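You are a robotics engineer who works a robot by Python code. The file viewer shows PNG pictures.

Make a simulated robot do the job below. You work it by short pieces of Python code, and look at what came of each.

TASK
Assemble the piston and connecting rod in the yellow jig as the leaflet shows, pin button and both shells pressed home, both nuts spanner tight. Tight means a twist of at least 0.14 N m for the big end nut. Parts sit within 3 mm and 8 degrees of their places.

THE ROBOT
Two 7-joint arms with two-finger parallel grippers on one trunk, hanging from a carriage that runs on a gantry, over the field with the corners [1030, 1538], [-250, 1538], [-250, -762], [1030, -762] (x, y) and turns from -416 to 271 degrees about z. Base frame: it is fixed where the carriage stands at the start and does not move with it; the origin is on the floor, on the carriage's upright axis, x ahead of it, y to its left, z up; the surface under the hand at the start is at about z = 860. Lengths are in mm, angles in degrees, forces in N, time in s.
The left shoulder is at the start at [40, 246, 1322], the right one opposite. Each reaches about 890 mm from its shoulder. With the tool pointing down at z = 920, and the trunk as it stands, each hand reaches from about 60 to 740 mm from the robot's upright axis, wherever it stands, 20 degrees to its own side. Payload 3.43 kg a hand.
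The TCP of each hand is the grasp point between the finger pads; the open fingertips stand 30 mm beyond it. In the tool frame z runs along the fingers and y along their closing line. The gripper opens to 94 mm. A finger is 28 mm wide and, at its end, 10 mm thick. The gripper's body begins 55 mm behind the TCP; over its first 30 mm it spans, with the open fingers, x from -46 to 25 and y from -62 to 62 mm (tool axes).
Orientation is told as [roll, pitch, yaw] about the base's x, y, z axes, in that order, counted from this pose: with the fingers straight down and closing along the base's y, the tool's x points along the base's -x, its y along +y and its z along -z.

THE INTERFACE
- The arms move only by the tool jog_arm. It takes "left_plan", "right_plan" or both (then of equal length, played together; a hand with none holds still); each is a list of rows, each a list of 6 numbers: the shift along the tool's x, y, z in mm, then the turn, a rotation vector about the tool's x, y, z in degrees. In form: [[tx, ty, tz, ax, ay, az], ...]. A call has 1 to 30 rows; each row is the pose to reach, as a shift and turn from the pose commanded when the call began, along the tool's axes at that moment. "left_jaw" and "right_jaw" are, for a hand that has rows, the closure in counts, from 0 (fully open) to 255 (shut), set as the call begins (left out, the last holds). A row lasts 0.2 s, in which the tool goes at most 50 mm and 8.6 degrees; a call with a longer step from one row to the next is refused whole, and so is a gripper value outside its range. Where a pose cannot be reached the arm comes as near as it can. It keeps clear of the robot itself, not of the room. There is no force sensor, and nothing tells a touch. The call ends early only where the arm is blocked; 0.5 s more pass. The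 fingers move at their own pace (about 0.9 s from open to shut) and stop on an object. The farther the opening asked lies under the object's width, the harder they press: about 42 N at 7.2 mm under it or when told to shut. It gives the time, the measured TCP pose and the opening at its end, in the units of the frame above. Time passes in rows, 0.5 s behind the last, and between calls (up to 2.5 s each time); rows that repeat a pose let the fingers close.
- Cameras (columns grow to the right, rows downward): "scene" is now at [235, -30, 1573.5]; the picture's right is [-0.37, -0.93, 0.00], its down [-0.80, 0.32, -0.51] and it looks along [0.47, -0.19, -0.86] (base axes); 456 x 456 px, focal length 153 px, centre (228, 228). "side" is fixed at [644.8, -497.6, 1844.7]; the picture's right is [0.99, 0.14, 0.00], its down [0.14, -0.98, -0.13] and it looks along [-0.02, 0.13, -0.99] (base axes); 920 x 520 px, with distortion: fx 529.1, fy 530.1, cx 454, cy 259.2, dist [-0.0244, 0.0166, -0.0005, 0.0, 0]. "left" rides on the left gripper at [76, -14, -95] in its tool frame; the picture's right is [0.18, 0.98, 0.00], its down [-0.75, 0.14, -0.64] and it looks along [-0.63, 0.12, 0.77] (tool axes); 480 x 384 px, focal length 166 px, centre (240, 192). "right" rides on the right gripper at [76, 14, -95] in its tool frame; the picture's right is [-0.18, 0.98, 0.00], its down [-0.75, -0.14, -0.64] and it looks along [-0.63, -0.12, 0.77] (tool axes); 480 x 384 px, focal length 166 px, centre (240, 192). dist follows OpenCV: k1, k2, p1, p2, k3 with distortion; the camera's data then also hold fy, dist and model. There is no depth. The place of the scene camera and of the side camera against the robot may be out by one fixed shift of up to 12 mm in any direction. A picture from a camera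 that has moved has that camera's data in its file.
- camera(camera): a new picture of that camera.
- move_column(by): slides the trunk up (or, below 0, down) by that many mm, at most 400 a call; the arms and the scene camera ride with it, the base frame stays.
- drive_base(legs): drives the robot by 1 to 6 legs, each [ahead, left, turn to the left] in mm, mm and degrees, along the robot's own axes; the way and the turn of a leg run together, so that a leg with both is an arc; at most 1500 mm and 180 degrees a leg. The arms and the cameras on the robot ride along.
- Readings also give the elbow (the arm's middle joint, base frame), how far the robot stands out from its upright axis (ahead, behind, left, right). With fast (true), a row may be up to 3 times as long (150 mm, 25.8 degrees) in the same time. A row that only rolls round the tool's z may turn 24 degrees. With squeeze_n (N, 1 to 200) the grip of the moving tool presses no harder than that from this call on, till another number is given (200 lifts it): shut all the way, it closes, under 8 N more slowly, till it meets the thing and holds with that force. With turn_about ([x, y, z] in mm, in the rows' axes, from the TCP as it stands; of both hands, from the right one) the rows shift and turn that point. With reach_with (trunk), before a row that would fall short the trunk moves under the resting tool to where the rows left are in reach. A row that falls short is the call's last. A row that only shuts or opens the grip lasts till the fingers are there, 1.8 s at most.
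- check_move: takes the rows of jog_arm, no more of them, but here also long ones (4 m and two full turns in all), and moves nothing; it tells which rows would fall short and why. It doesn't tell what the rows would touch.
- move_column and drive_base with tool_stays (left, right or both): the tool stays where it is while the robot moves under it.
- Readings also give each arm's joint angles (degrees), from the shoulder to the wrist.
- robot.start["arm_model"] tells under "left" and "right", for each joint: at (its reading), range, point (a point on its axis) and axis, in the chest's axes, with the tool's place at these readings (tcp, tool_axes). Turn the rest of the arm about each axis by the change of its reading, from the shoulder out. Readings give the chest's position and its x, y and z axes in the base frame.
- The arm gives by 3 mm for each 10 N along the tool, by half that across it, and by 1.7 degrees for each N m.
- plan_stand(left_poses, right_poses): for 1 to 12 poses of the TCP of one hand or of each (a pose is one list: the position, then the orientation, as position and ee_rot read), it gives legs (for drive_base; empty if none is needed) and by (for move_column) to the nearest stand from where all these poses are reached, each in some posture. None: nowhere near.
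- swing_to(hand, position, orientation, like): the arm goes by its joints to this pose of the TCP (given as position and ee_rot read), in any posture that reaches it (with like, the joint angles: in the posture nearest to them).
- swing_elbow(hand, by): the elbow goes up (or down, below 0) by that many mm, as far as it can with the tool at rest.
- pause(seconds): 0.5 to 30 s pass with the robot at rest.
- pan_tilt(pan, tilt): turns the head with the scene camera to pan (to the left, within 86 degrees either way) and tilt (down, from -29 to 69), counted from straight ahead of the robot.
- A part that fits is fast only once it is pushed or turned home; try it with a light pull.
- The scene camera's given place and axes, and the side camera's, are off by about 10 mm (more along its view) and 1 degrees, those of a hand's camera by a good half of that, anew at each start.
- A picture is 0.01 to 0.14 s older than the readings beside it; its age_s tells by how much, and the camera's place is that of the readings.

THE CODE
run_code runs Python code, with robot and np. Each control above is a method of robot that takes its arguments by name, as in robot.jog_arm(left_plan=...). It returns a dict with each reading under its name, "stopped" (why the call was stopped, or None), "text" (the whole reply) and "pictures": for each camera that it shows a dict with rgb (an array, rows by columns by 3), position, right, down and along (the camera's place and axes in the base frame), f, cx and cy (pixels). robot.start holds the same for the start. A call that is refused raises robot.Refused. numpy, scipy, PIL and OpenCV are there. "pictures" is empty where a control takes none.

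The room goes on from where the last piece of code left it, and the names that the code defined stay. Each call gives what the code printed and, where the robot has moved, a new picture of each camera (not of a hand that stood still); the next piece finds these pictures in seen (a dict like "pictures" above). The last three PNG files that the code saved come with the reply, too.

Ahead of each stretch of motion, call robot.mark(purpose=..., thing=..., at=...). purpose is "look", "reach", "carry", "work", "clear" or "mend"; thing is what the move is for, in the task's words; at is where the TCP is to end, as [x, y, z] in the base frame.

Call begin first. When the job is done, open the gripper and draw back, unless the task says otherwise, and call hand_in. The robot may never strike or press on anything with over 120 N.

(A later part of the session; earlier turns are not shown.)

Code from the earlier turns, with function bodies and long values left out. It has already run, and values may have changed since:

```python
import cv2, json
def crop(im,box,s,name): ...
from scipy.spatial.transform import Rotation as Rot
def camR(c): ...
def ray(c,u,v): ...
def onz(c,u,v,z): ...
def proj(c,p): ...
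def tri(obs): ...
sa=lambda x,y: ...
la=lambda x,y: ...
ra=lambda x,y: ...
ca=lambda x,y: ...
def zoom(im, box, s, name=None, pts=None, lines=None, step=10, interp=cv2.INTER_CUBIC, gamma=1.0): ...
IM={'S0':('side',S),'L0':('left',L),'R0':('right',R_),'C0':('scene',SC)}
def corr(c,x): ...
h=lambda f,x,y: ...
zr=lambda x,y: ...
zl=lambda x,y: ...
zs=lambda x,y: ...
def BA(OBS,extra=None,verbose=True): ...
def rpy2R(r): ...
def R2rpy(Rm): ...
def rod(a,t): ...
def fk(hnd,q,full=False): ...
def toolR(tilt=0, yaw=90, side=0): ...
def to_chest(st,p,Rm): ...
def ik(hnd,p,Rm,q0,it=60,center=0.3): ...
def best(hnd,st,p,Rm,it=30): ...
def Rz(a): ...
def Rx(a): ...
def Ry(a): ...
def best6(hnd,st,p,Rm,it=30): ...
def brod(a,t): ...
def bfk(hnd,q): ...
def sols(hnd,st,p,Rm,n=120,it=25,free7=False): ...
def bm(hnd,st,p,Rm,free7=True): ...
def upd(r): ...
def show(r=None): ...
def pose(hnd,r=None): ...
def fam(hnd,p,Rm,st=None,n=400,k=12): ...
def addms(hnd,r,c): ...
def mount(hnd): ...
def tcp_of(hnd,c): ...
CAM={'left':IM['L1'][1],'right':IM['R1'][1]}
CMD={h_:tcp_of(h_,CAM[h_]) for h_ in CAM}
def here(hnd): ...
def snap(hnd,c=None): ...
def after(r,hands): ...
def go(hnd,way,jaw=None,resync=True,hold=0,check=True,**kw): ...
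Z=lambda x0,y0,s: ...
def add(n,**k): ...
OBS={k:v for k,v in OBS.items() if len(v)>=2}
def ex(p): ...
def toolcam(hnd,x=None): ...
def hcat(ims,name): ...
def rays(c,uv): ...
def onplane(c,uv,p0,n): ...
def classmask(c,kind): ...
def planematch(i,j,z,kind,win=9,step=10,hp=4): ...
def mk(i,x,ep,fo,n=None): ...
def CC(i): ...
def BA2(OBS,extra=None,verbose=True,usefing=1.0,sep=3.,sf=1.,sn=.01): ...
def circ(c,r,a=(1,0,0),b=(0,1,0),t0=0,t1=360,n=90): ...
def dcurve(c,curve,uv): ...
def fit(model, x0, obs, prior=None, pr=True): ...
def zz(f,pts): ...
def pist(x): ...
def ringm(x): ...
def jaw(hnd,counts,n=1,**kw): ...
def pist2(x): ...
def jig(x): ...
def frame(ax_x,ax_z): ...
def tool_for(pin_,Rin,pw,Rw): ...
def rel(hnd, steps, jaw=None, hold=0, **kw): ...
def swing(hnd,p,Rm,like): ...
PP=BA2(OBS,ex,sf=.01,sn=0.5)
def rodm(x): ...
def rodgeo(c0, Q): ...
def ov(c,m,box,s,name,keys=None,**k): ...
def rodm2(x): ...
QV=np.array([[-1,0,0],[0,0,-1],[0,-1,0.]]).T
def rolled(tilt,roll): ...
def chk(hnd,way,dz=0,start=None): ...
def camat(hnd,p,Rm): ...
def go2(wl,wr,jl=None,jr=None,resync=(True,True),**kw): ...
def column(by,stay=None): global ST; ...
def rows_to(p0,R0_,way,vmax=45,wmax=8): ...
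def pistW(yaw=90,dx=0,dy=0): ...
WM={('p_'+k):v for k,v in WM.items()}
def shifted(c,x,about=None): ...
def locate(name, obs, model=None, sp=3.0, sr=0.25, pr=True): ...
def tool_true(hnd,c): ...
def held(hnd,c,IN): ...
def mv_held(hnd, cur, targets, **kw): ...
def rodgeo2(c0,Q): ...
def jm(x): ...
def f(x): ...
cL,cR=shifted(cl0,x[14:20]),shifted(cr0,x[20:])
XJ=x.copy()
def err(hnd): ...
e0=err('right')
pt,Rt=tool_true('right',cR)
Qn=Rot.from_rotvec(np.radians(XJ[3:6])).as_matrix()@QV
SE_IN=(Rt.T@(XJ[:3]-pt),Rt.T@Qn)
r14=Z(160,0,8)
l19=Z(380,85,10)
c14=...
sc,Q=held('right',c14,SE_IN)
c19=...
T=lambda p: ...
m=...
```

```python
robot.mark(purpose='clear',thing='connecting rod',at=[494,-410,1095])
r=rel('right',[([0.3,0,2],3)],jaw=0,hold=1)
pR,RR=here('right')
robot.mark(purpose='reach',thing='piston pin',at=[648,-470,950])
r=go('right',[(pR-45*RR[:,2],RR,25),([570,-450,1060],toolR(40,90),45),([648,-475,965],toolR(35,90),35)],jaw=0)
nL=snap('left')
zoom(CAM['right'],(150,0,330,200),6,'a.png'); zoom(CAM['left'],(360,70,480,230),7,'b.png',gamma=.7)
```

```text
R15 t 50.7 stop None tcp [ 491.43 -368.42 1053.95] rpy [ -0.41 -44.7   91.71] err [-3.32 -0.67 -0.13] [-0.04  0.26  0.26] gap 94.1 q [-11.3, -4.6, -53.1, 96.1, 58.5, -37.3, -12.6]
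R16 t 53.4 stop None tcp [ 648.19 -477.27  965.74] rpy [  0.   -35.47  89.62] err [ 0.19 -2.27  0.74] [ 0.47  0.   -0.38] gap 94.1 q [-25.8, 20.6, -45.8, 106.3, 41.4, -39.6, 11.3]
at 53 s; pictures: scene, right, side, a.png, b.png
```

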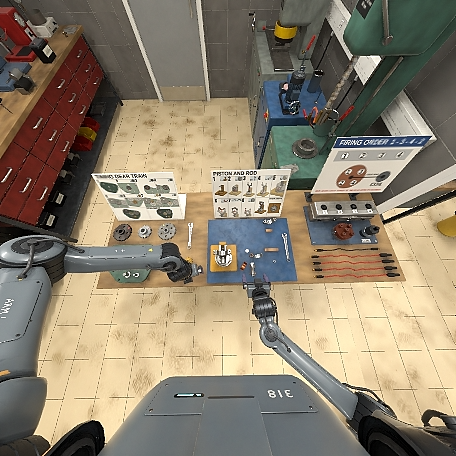

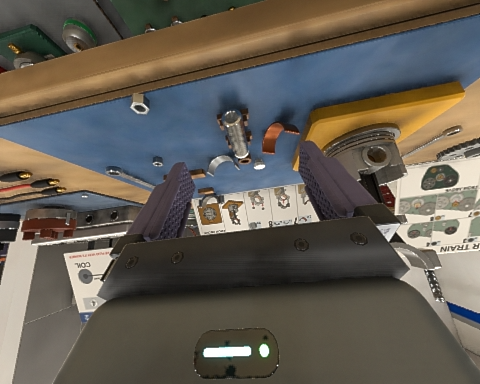

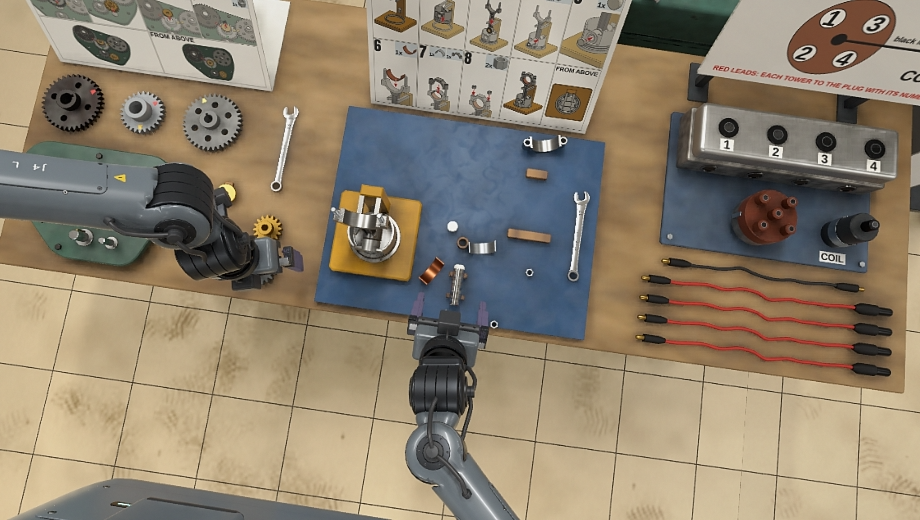

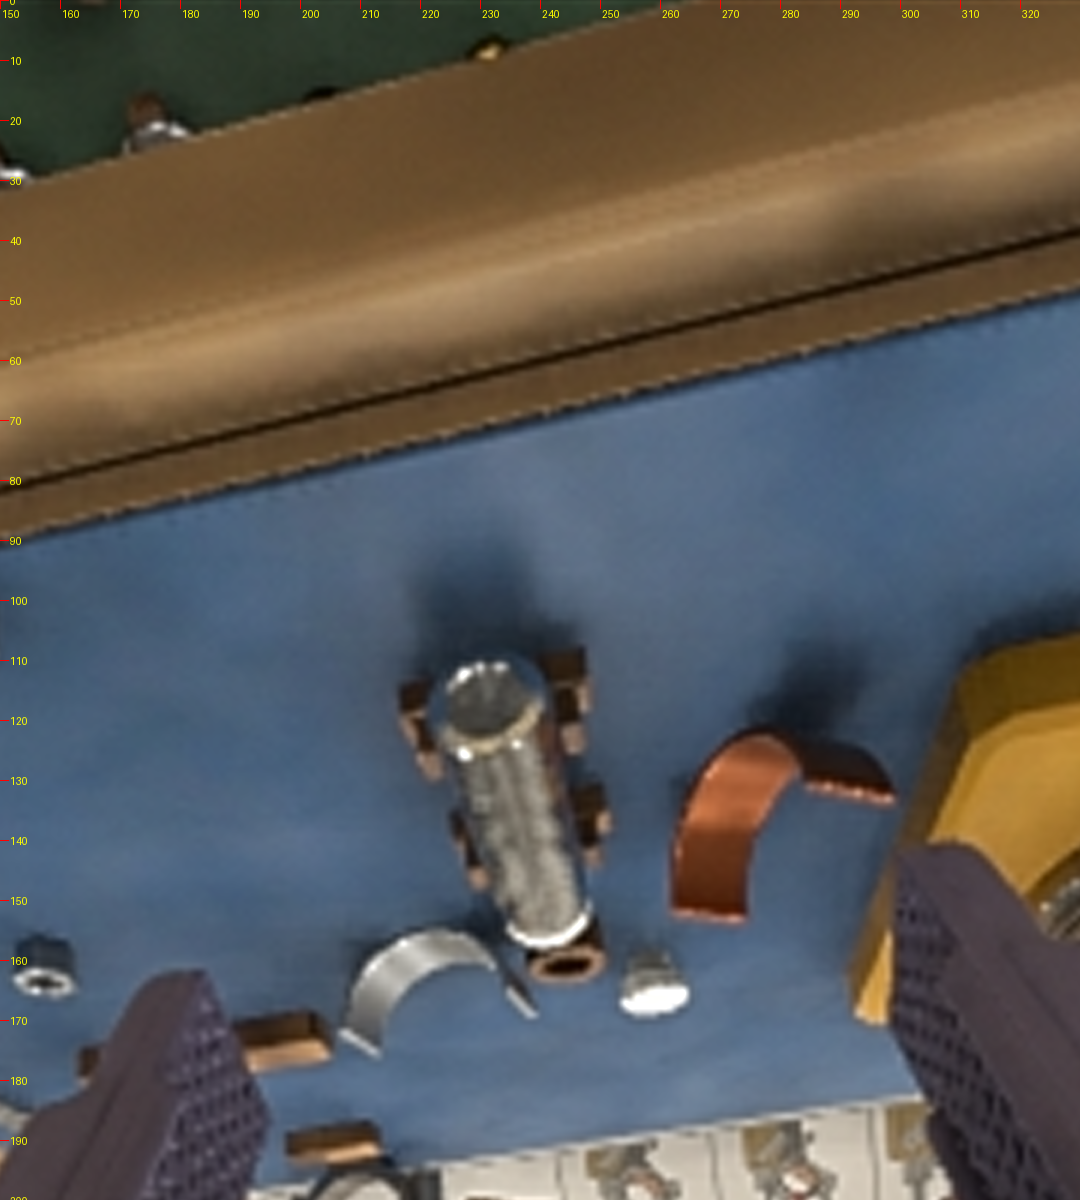

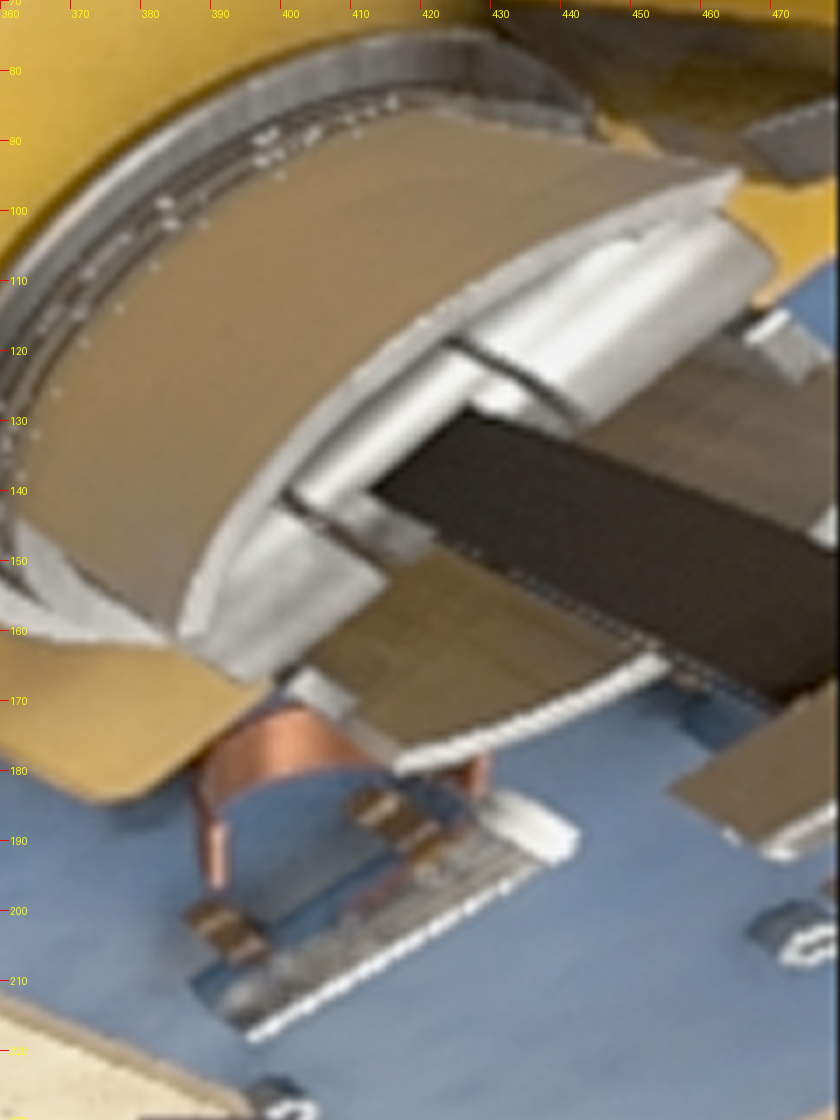

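```python
zoom(IM['R16'][1],(205,95,305,180),12,'a.png',gamma=.7)
hcat([zoom(IM['L6'][1],(320,130,385,200),10,gamma=.7),zoom(IM['S0'][1],(440,258,475,312),13,gamma=.8)],'b.png')
hcat([zoom(IM['R16'][1],(120,80,175,175),8),zoom(IM['R16'][1],(330,75,480,200),7)],'c.png')
```

```text
at 53 s; pictures: a.png, b.png, c.png
```

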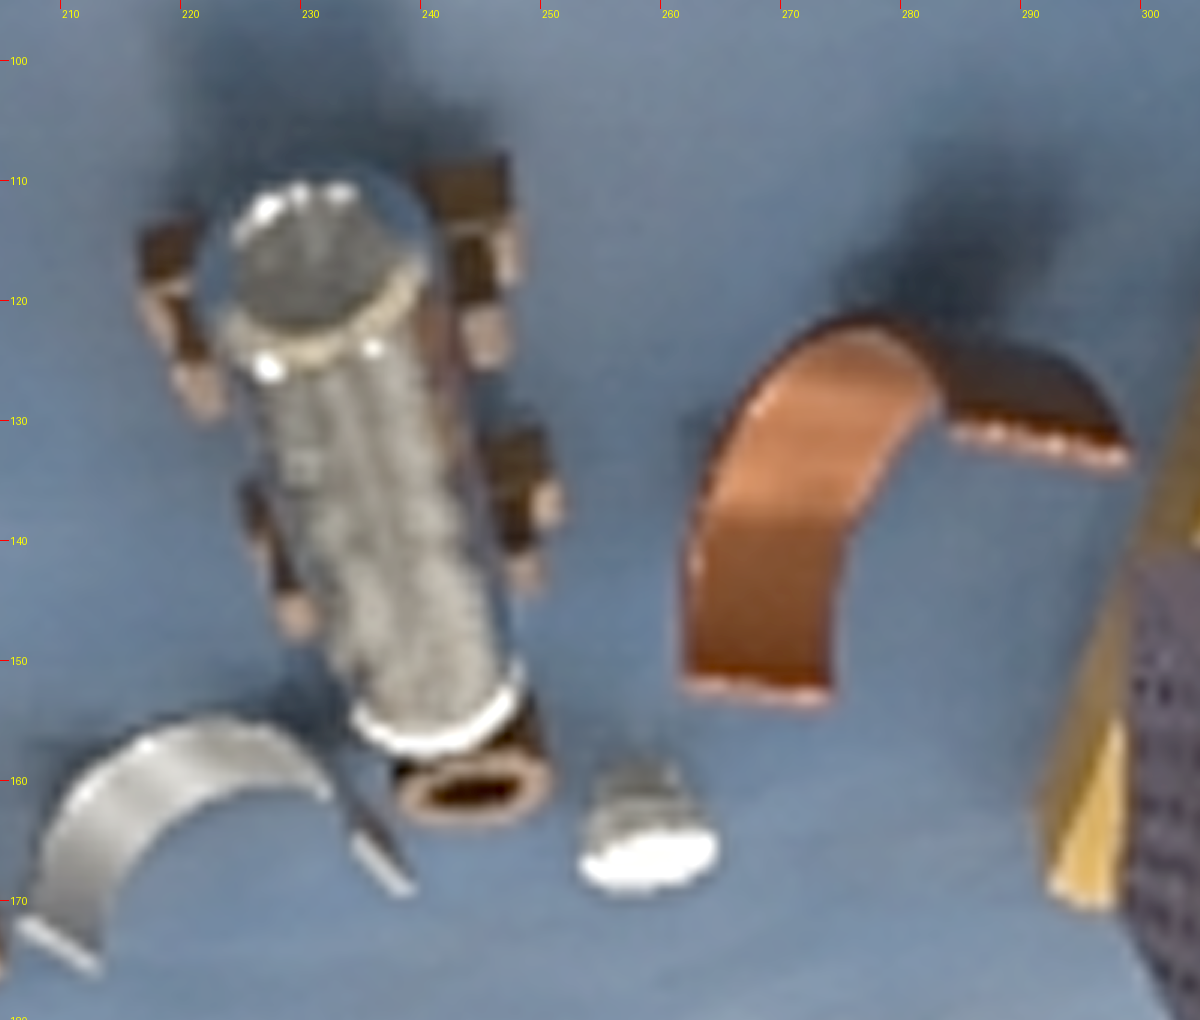

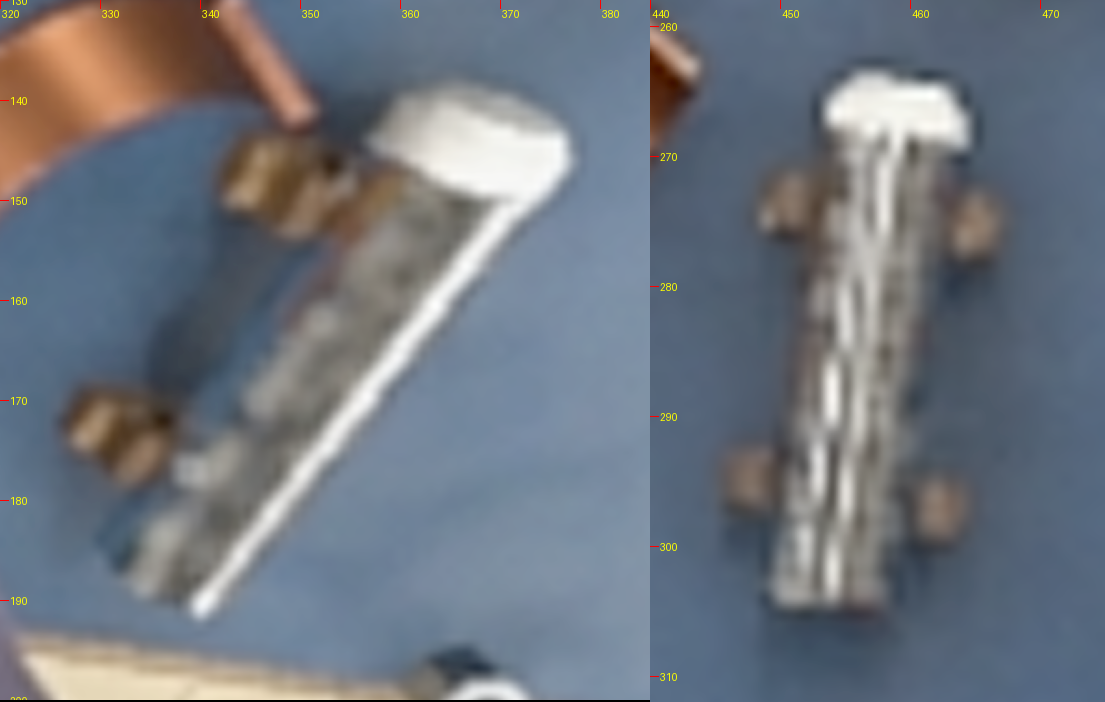

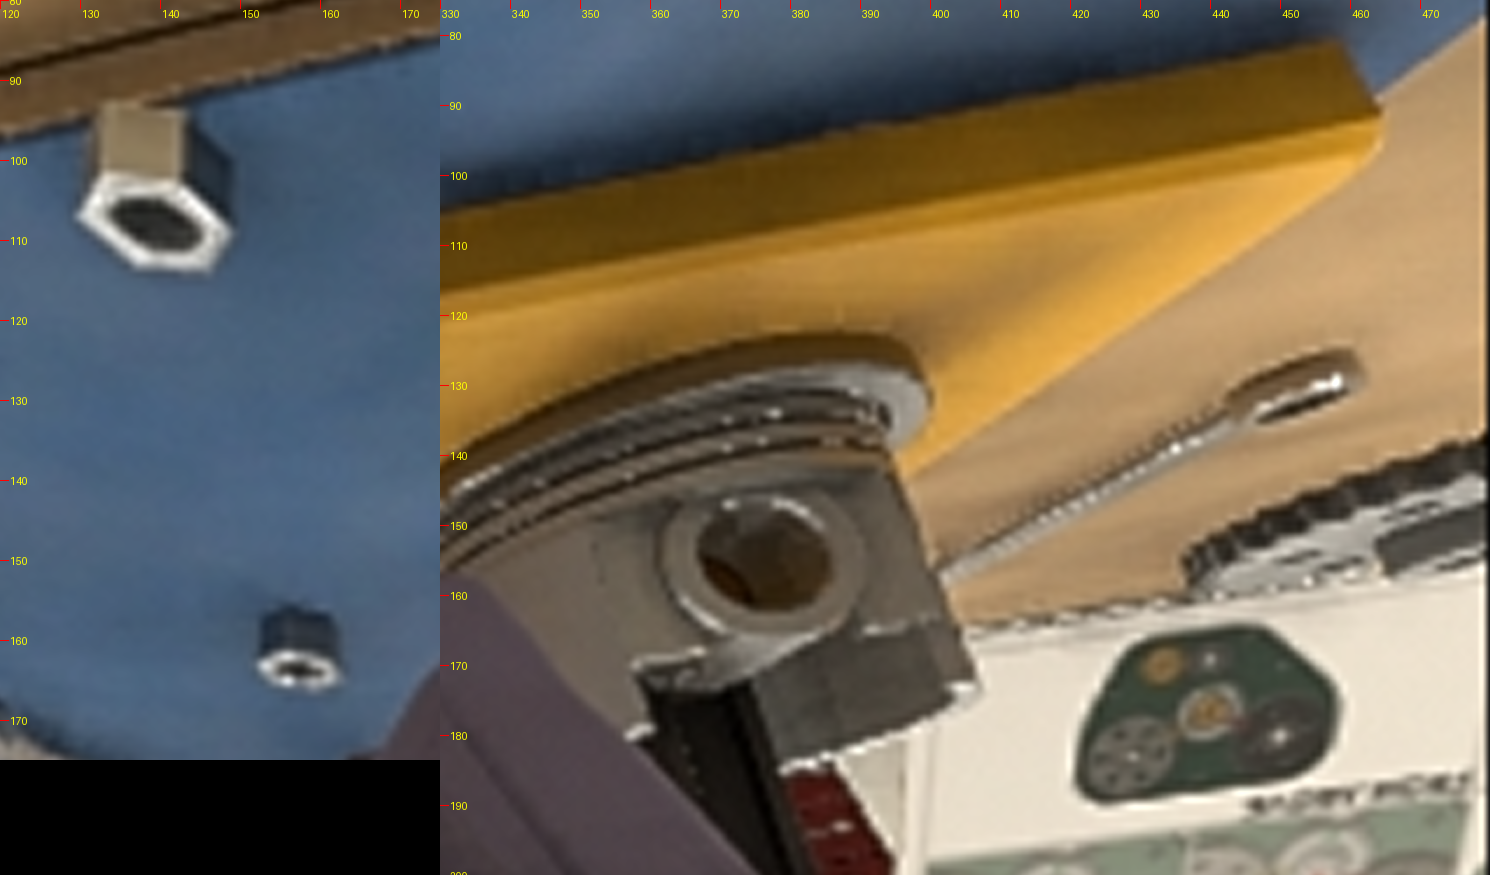

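```python
for k,v in PP.items(): WM[k]=np.array([v])
r16=Z(205,95,12); r16a=Z(120,80,8); r16b=lambda x,y:(330+(x-440)/7,75+y/7); l6p=Z(320,130,10); s0p=lambda x,y:(440+(x-650)/13,258+y/13)
c16=locate('R16',[('nut1',[r16a(156,223)]),('nut2',[r16a(299,669)]),('ring',[r16(473,790)]),('button',[r16(649,858)]),('p_fo',zz(r16b,[(660,550),(690,490),(820,495),(866,570),(830,630),(720,625)])),('p_e2',[r16b(978,690)]),('p_e1',[r16b(783,772)])],sr=1,sp=8)
c6=locate('L6',[('nut1',[OBS['nut1']['L6']]),('nut2',[OBS['nut2']['L6']]),('ring',[OBS['ring']['L6']]),('button',[OBS['button']['L6']]),('prongL',[OBS['prongL']['L6'],OBS['prongR']['L6']][:1]),('ptipR',[OBS['prongR']['L6']])],sp=1,sr=.2)
def sil(c,p0,p1,r):
    p0,p1=np.array(p0,float),np.array(p1,float); a=(p1-p0)/np.linalg.norm(p1-p0); d=c['position']-p0; d=d-a*(d@a); D=np.linalg.norm(d); d/=D; e=np.cross(a,d); cs=r/D; sn=np.sqrt(max(1-cs*cs,0))
    return [np.array([p0+r*(cs*d+s*sn*e),p1+r*(cs*d+s*sn*e)]) for s in(1,-1)]
X_,Zu=(1,0,0),(0,0,1); S0c=CC('S0')
def pinm(x):
    px,y0,z,r,Lp,hb,rb,ri,yaw=x; a=Rz(yaw)@[0,1,0]; b=Rz(yaw)@[1,0,0]; p=np.array([px,y0,z])
    m=dict(rear=circ(p,r,b,Zu),bore=circ(p,ri,b,Zu),b0=circ(p+a*Lp,rb,b,Zu),b1=circ(p+a*(Lp+hb),rb-2,b,Zu))
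    for n,c in(('R',c16),('L',c6),('S',S0c)):
        s=sil(c,p,p+a*Lp,r); m['s'+n]=np.r_[s[0],s[1][::-1]]
    return m
ob=[(c16,'rear',zz(r16,[(200,265),(220,330),(280,378),(380,352),(428,280),(410,190)])),(c16,'bore',zz(r16,[(233,275),(262,322),(320,332),(380,295),(350,198),(280,203)])),(c16,'sR',zz(r16,[(262,440),(325,640),(462,420),(505,630)])),(c16,'b0',zz(r16,[(352,715),(525,670)])),
(c6,'sL',zz(l6p,[(212,612),(360,420),(500,225)])),(c6,'rear',zz(l6p,[(200,617),(140,590)])),(c6,'b0',zz(l6p,[(368,145),(430,180),(500,200),(565,180)])),(c6,'b1',zz(l6p,[(440,84),(520,100)])),
(S0c,'rear',zz(s0p,[(830,608)])),(S0c,'sS',zz(s0p,[(770,590),(888,590),(828,150),(955,170)])),(S0c,'b1',zz(s0p,[(900,78)])),(S0c,'b0',zz(s0p,[(895,132)]))]
XPIN=fit(pinm,[650,-452,888,9.5,62,6,10,6,0],ob)
for nm,o in dict(earRearL=[(c16,*r16(487,340)),(c6,*l6p(143,455))],stepRearL=[(c16,*r16(505,255)),(c6,*l6p(90,425))],earFrontL=[(c16,*r16(525,572)),(c6,*l6p(305,210))],earRearR=[(c16,*r16(200,392)),(S0c,*s0p(932,510))],baseRear=[(c16,*r16(508,153)),(c6,*l6p(58,415))]).items(): print(nm,tri(o))
m=pinm(XPIN); ov(c16,m,(205,95,305,180),10,'a.png',keys=['rear','bore','b0','b1','sR'],gamma=.7); ov(c6,m,(320,130,385,200),10,'b.png',keys=['rear','b0','b1','sL'],gamma=.7)
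```

```text
R16 shift [-0.66 -0.58  0.25 -0.11 -0.42 -0.28] sd [1.86 0.45 1.35 0.31 0.22 0.31] rms [0.1, 0.24, 0.35, 0.31, 0.45, 0.64, 4.7]
L6 shift [ 0.12  0.54 -0.55  0.05  0.04  0.11] sd [0.17 0.35 0.39 0.12 0.08 0.08] rms [0.08, 0.11, 0.08, 0.12, 0.09, 0.07]
x [ 653.79 -457.24  887.56    9.42   65.52    6.96   11.27    6.5    -0.69] sd [0.16 0.44 0.38 0.16 0.54 0.51 0.54 0.16 0.32] rms [0.55, 0.1, 0.37, 0.51, 0.75, 0.54, 1.03, 0.55, 0.14, 0.91, 0.3, 0.14]
earRearL (array([ 642.06, -440.03,  885.13]), [array([-0.5,  0.5]), array([-0.6, -0.1])])
stepRearL (array([ 638.91, -441.02,  877.14]), [array([ 0., -0.]), array([0., 0.])])
earFrontL (array([ 642.14, -401.78,  885.05]), [array([-0.1,  0.1]), array([-0.2, -0. ])])
earRearR (array([ 667.54, -441.83,  885.67]), [array([-0.4,  0. ]), array([-0.2, -0.1])])
baseRear (array([ 637.96, -444.23,  869.97]), [array([-0.5,  0.5]), array([-0.5, -0. ])])
at 53 s; pictures: a.png, b.png
```

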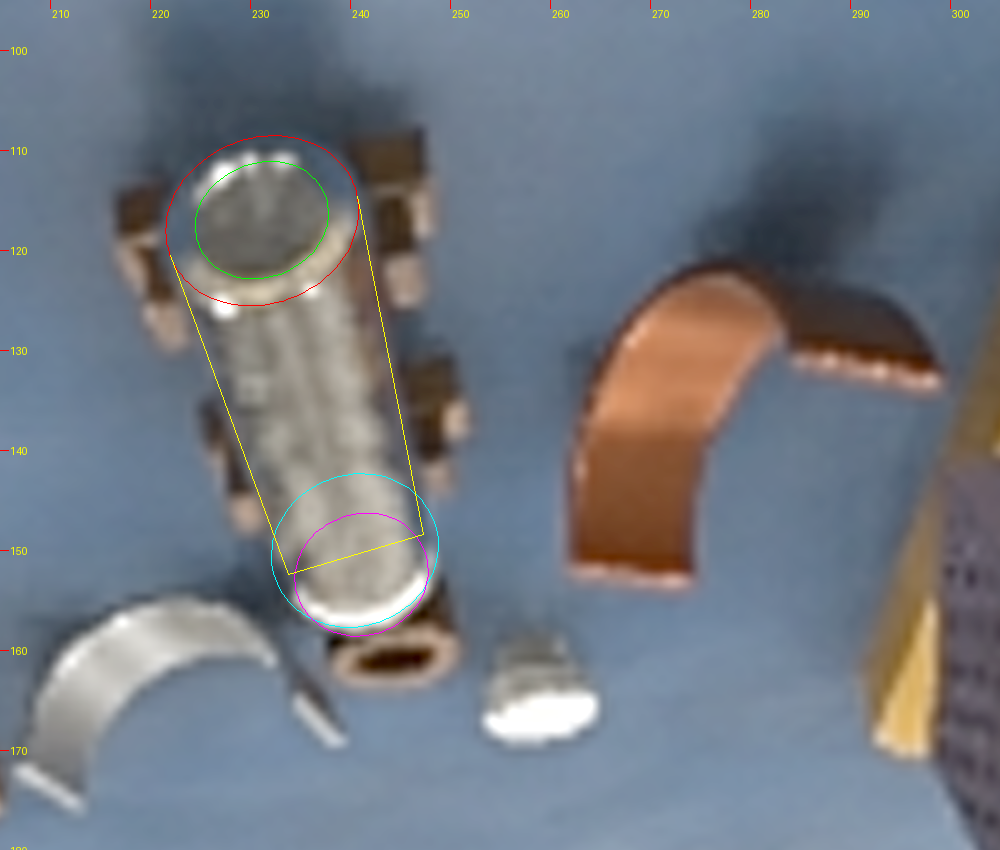

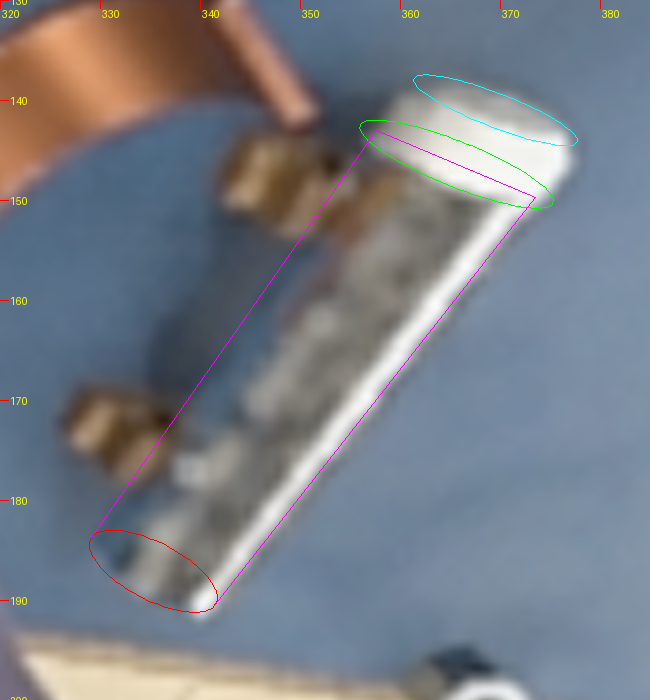

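```python
def mv_tool(hnd,c,targets,**kw):
    p,Rm=tool_true(hnd,c); return mv_held(hnd,(p,Rm),targets,tool=(p,Rm),**kw)
Rg=Rz(-0.4)@toolR(35,90); E=np.array([653.9,-444.2,887.6]); G=E+5*Rg[:,0]-30*Rg[:,2]
robot.mark(purpose='reach',thing='piston pin',at=[float(a) for a in G])
r=mv_tool('right',c16,[(G-14*Rg[:,2],Rg,16)],jaw=150)
zoom(CAM['right'],(180,90,310,220),9,'a.png',gamma=.7)
```

```text
R17 t 54.4 stop None tcp [ 654.3  -470.89  920.4 ] rpy [  0.45 -35.02  89.75] err [ 0.92 -0.33  0.47] [ 0.38 -0.05 -0.25] gap 38.2 q [-23.7, 19.3, -43.9, 97.2, 34.6, -35.1, 17.8]
at 54 s; pictures: scene, right, side, a.png
```

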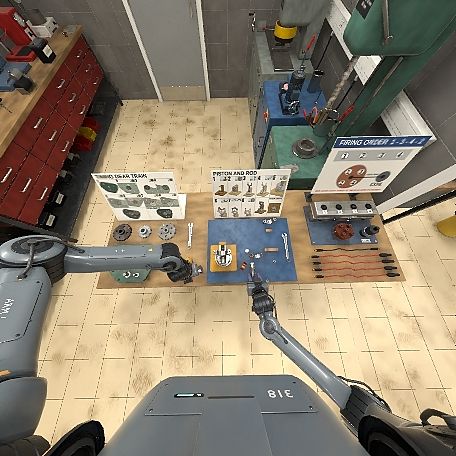

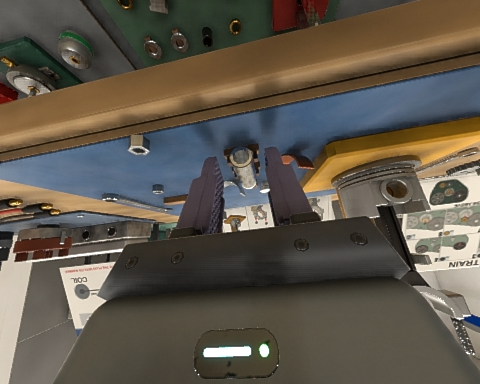

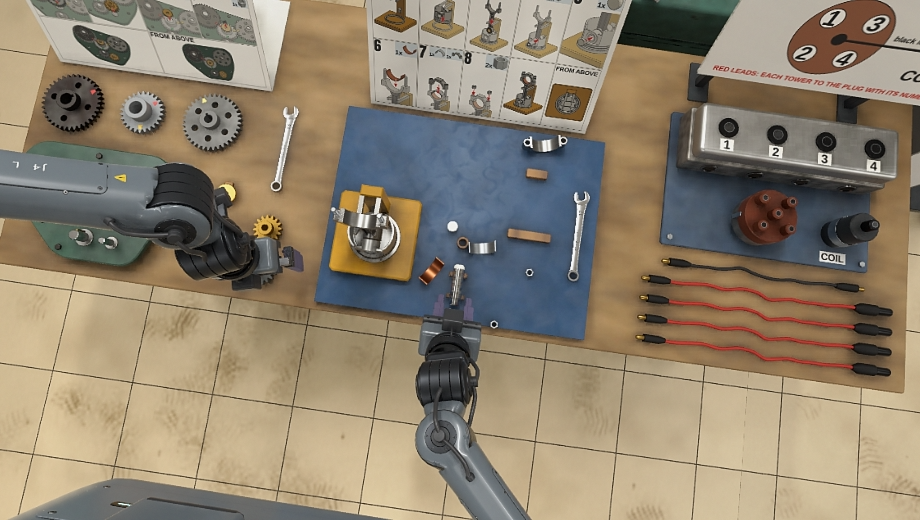

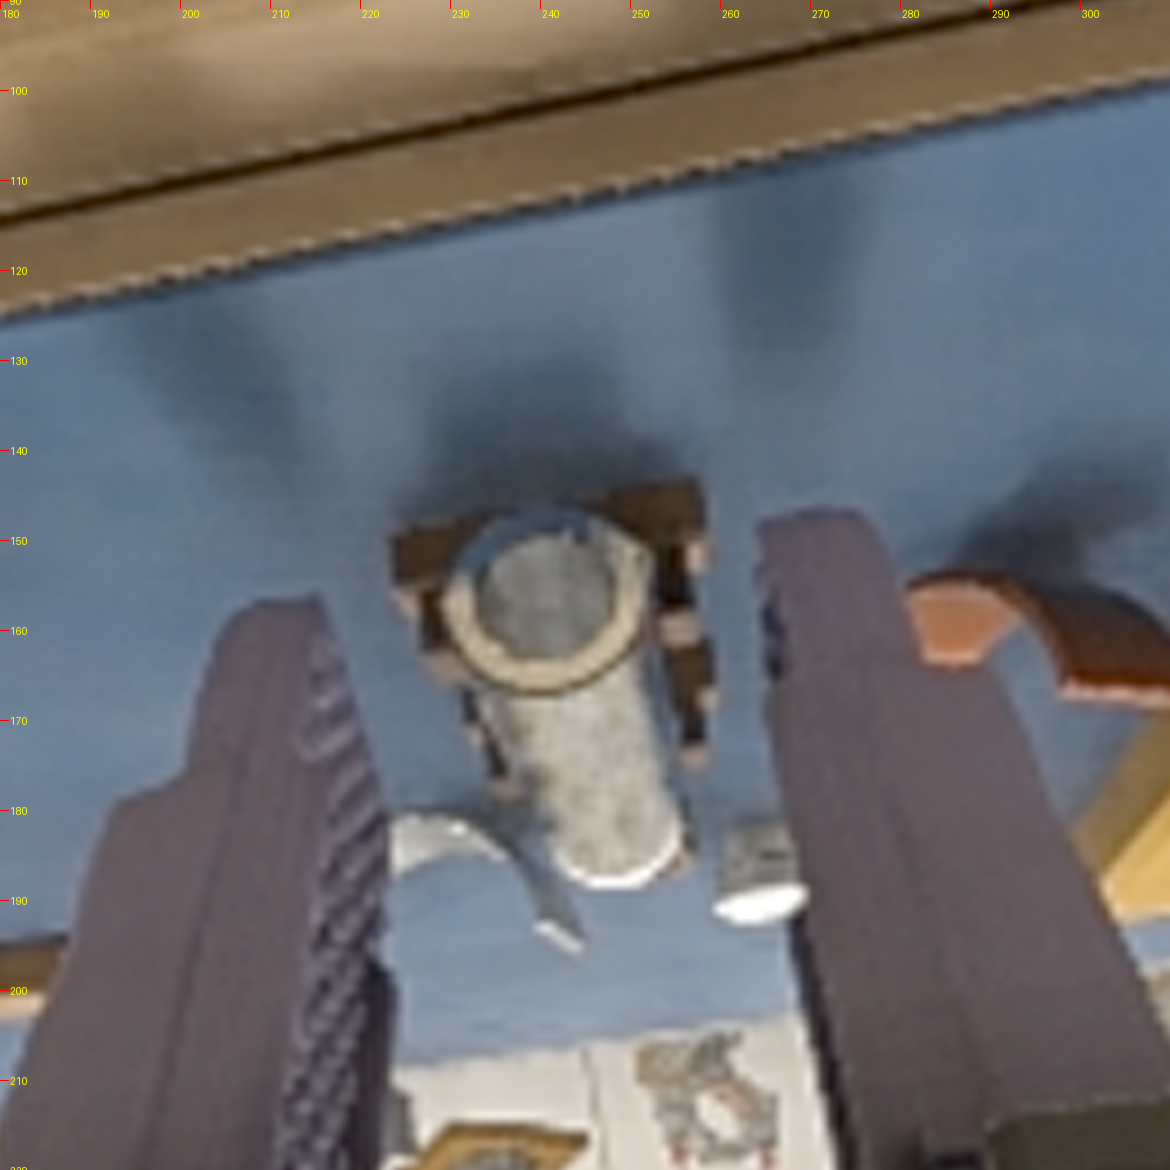

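```python
r17=Z(180,90,9)
def blob(c,uv,rad=4,dark=True):
    g=cv2.cvtColor(c['rgb'],cv2.COLOR_RGB2GRAY).astype(float); uv=np.array(uv,float); V,U=np.mgrid[:g.shape[0],:g.shape[1]]
    for _ in range(6):
        m=np.hypot(U-uv[0],V-uv[1])<=rad; a=g[m]; w=np.clip((a.max()+a.min())/2-a if dark else a-(a.max()+a.min())/2,0,None); uv=np.array([(U[m]*w).sum(),(V[m]*w).sum()])/w.sum()
    return uv
WM.update({'pin_'+k:v for k,v in pinm(XPIN).items()})
c0=CC('R17'); n1=blob(c0,proj(c0,PP['nut1'])[0],3); print(n1,proj(c0,PP['nut1']))
c17=locate('R17',[('pin_rear',zz(r17,[(443,605),(470,540),(545,505),(625,525),(652,590),(620,665),(540,695),(470,665)])),('button',[r17(762,903)]),('nut1',[n1])],sr=.5,sp=3)
print(tool_true('right',c17)[0],G)
r=mv_tool('right',c17,[(G,Rg,7)])
r=jaw('right',255)
zoom(CAM['right'],(190,120,300,220),10,'a.png',gamma=.7); hcat([zoom(c17,(115,125,165,170),8,pts=[n1])],'b.png')
```

```text
[136.78 149.96] [[135.55 149.37]]
R17 shift [-0.02 -0.55 -0.51  0.08 -0.09 -0.12] sd [0.85 0.61 0.82 0.24 0.3  0.22] rms [0.59, 0.05, 0.18]
[ 654.58 -471.42  920.06] [ 653.75 -465.5   909.31]
R18 t 55.2 stop None tcp [ 654.2  -465.58  911.28] rpy [  0.46 -34.5   89.61] err [ 1.64 -0.94  2.11] [-0.04  0.23 -0.09] gap 38.2 q [-22.4, 18.3, -43.3, 94.5, 32.8, -34.9, 18.9]
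R19 t 55.9 stop None tcp [ 654.37 -463.99  910.34] rpy [  0.37 -34.52  89.72] err [1.81 0.65 1.16] [-0.02  0.16 -0.03] gap 28.7 q [-22.4, 18.4, -43.3, 94.5, 32.8, -34.9, 18.9]
at 56 s; pictures: scene, right, side, a.png, b.png
```

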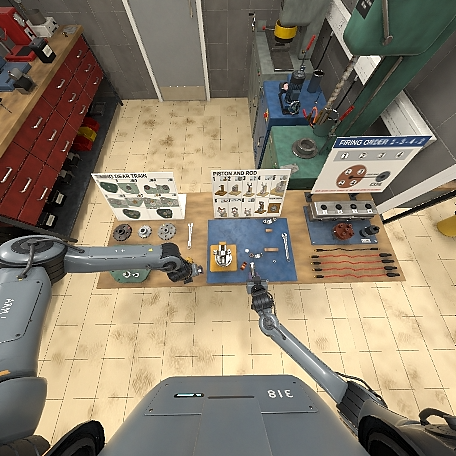

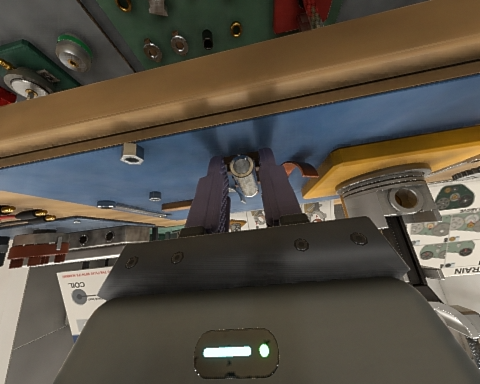

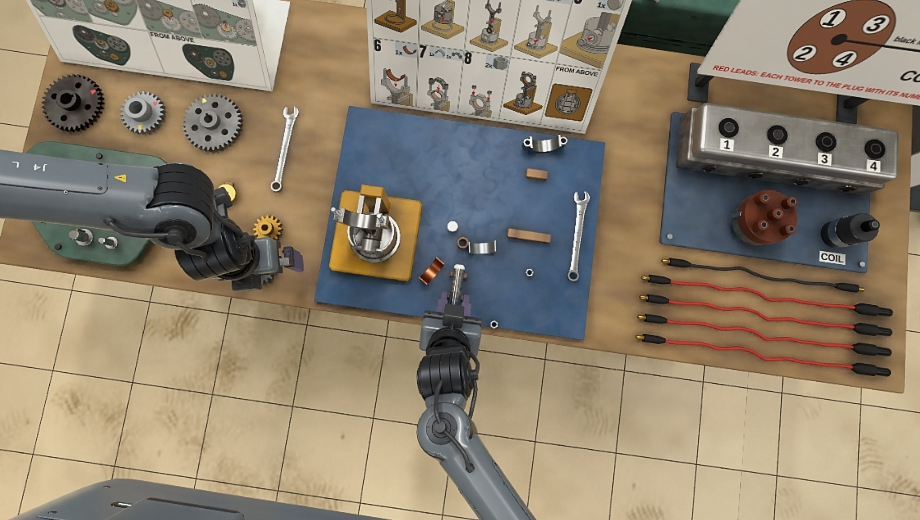

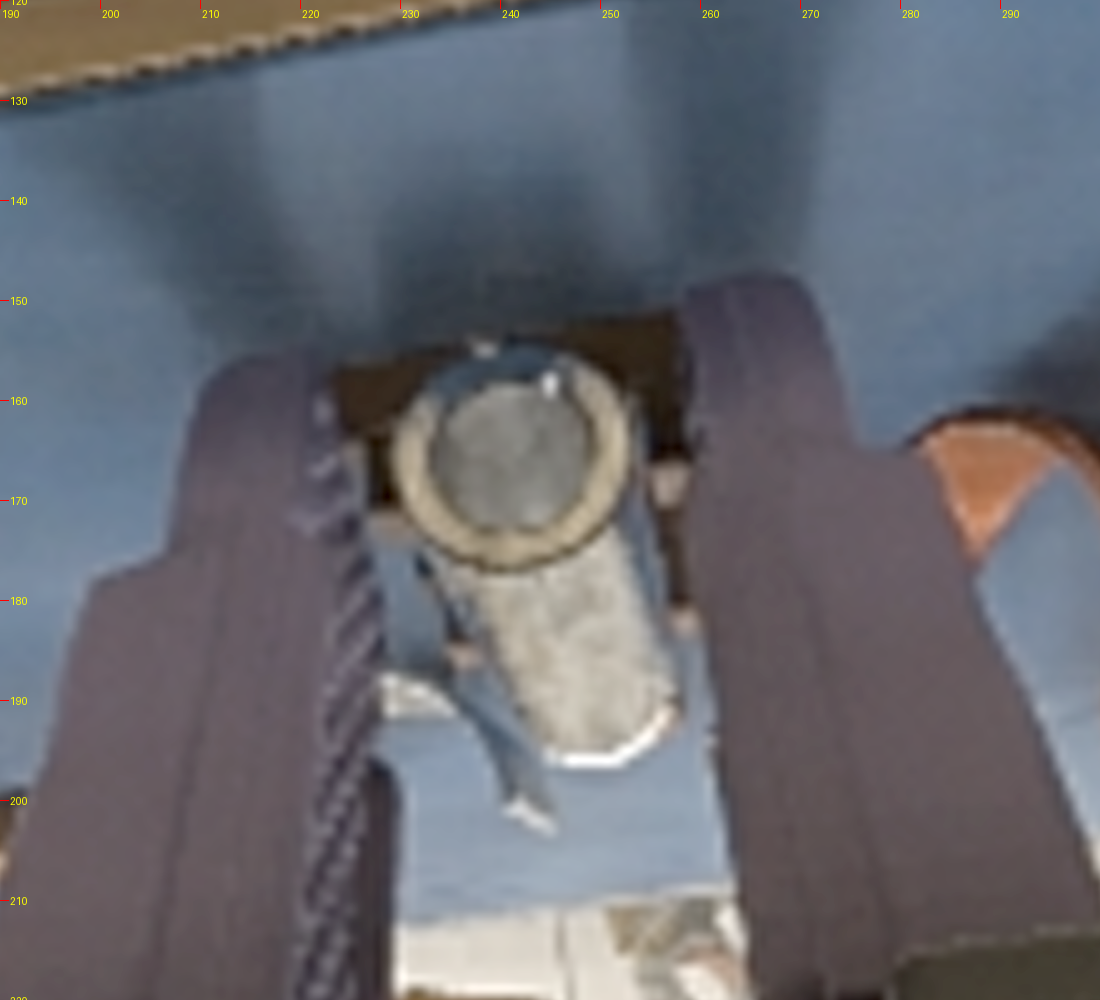

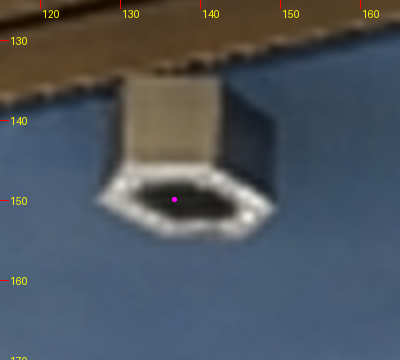

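```python
robot.mark(purpose='mend',thing='piston pin',at=[654,-467,912])
r=jaw('right',162)
r=rel('right',[(-2.5*Rg[:,2]+[-0.4,0,0],2.6)])
r=jaw('right',255)
zoom(CAM['right'],(190,120,300,220),10,'a.png',gamma=.7)
```

```text
R20 t 56.8 stop None tcp [ 655.57 -464.22  910.57] rpy [  0.35 -34.57  89.67] err [3.01 0.42 1.4 ] [ 0.03  0.14 -0.1 ] gap 34.6 q [-22.4, 18.3, -43.3, 94.5, 32.8, -34.9, 18.9]
R21 t 57.3 stop None tcp [ 654.56 -466.47  913.53] rpy [  0.33 -34.5   89.66] err [ 2.41 -0.4   2.31] [-0.03  0.12 -0.12] gap 34.6 q [-22.7, 18.5, -43.4, 95.1, 33.2, -35.0, 18.7]
R22 t 58.1 stop None tcp [ 654.49 -466.26  913.48] rpy [  0.33 -34.54  89.66] err [ 2.34 -0.18  2.26] [-0.    0.13 -0.12] gap 19.2 q [-22.7, 18.5, -43.4, 95.1, 33.2, -35.0, 18.6]
at 58 s; pictures: scene, right, side, a.png
```

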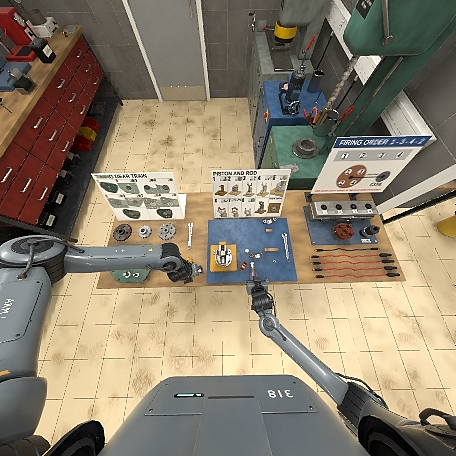

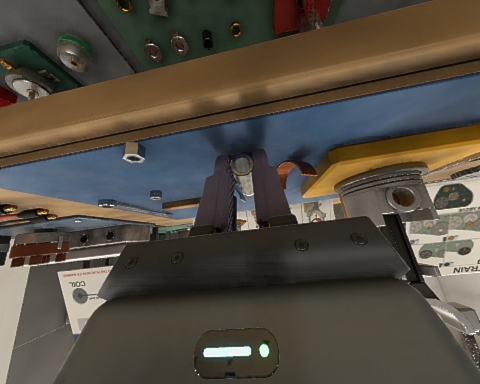

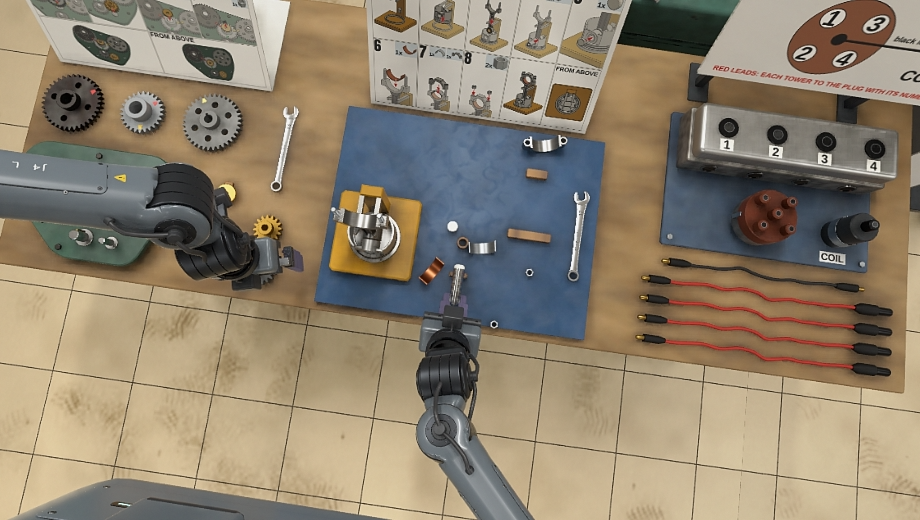

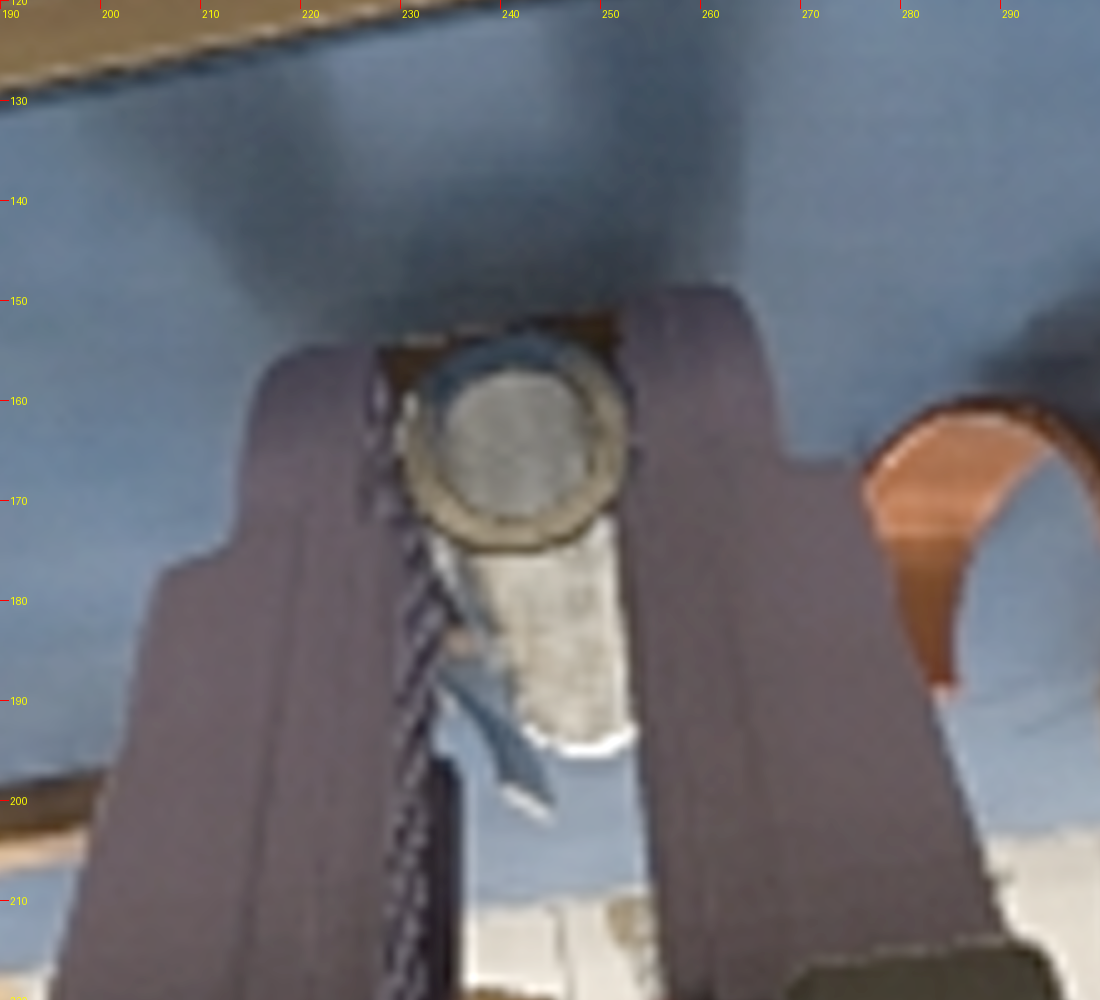

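```python
robot.mark(purpose='carry',thing='piston pin',at=[496,-440,948])
r=rel('right',[([0,-2,16],16),([-25,-15,38],30),([-120,-22,38],35),([-157,-20,35.5],20,Rz(0.4))])
nL=snap('left')
zoom(CAM['right'],(195,130,300,225),11,'a.png',gamma=.7); zoom(CAM['left'],(320,110,440,230),9,'b.png',gamma=.7)
```

```text
R23 t 60.4 stop None tcp [ 498.14 -487.17  947.14] rpy [  0.32 -34.86  90.14] err [ 2.99 -1.09  0.42] [ 0.32  0.12 -0.05] gap 19.1 q [-19.7, -0.9, -55.9, 86.4, 53.8, -33.4, 2.3]
at 60 s; pictures: scene, right, side, a.png, b.png
```

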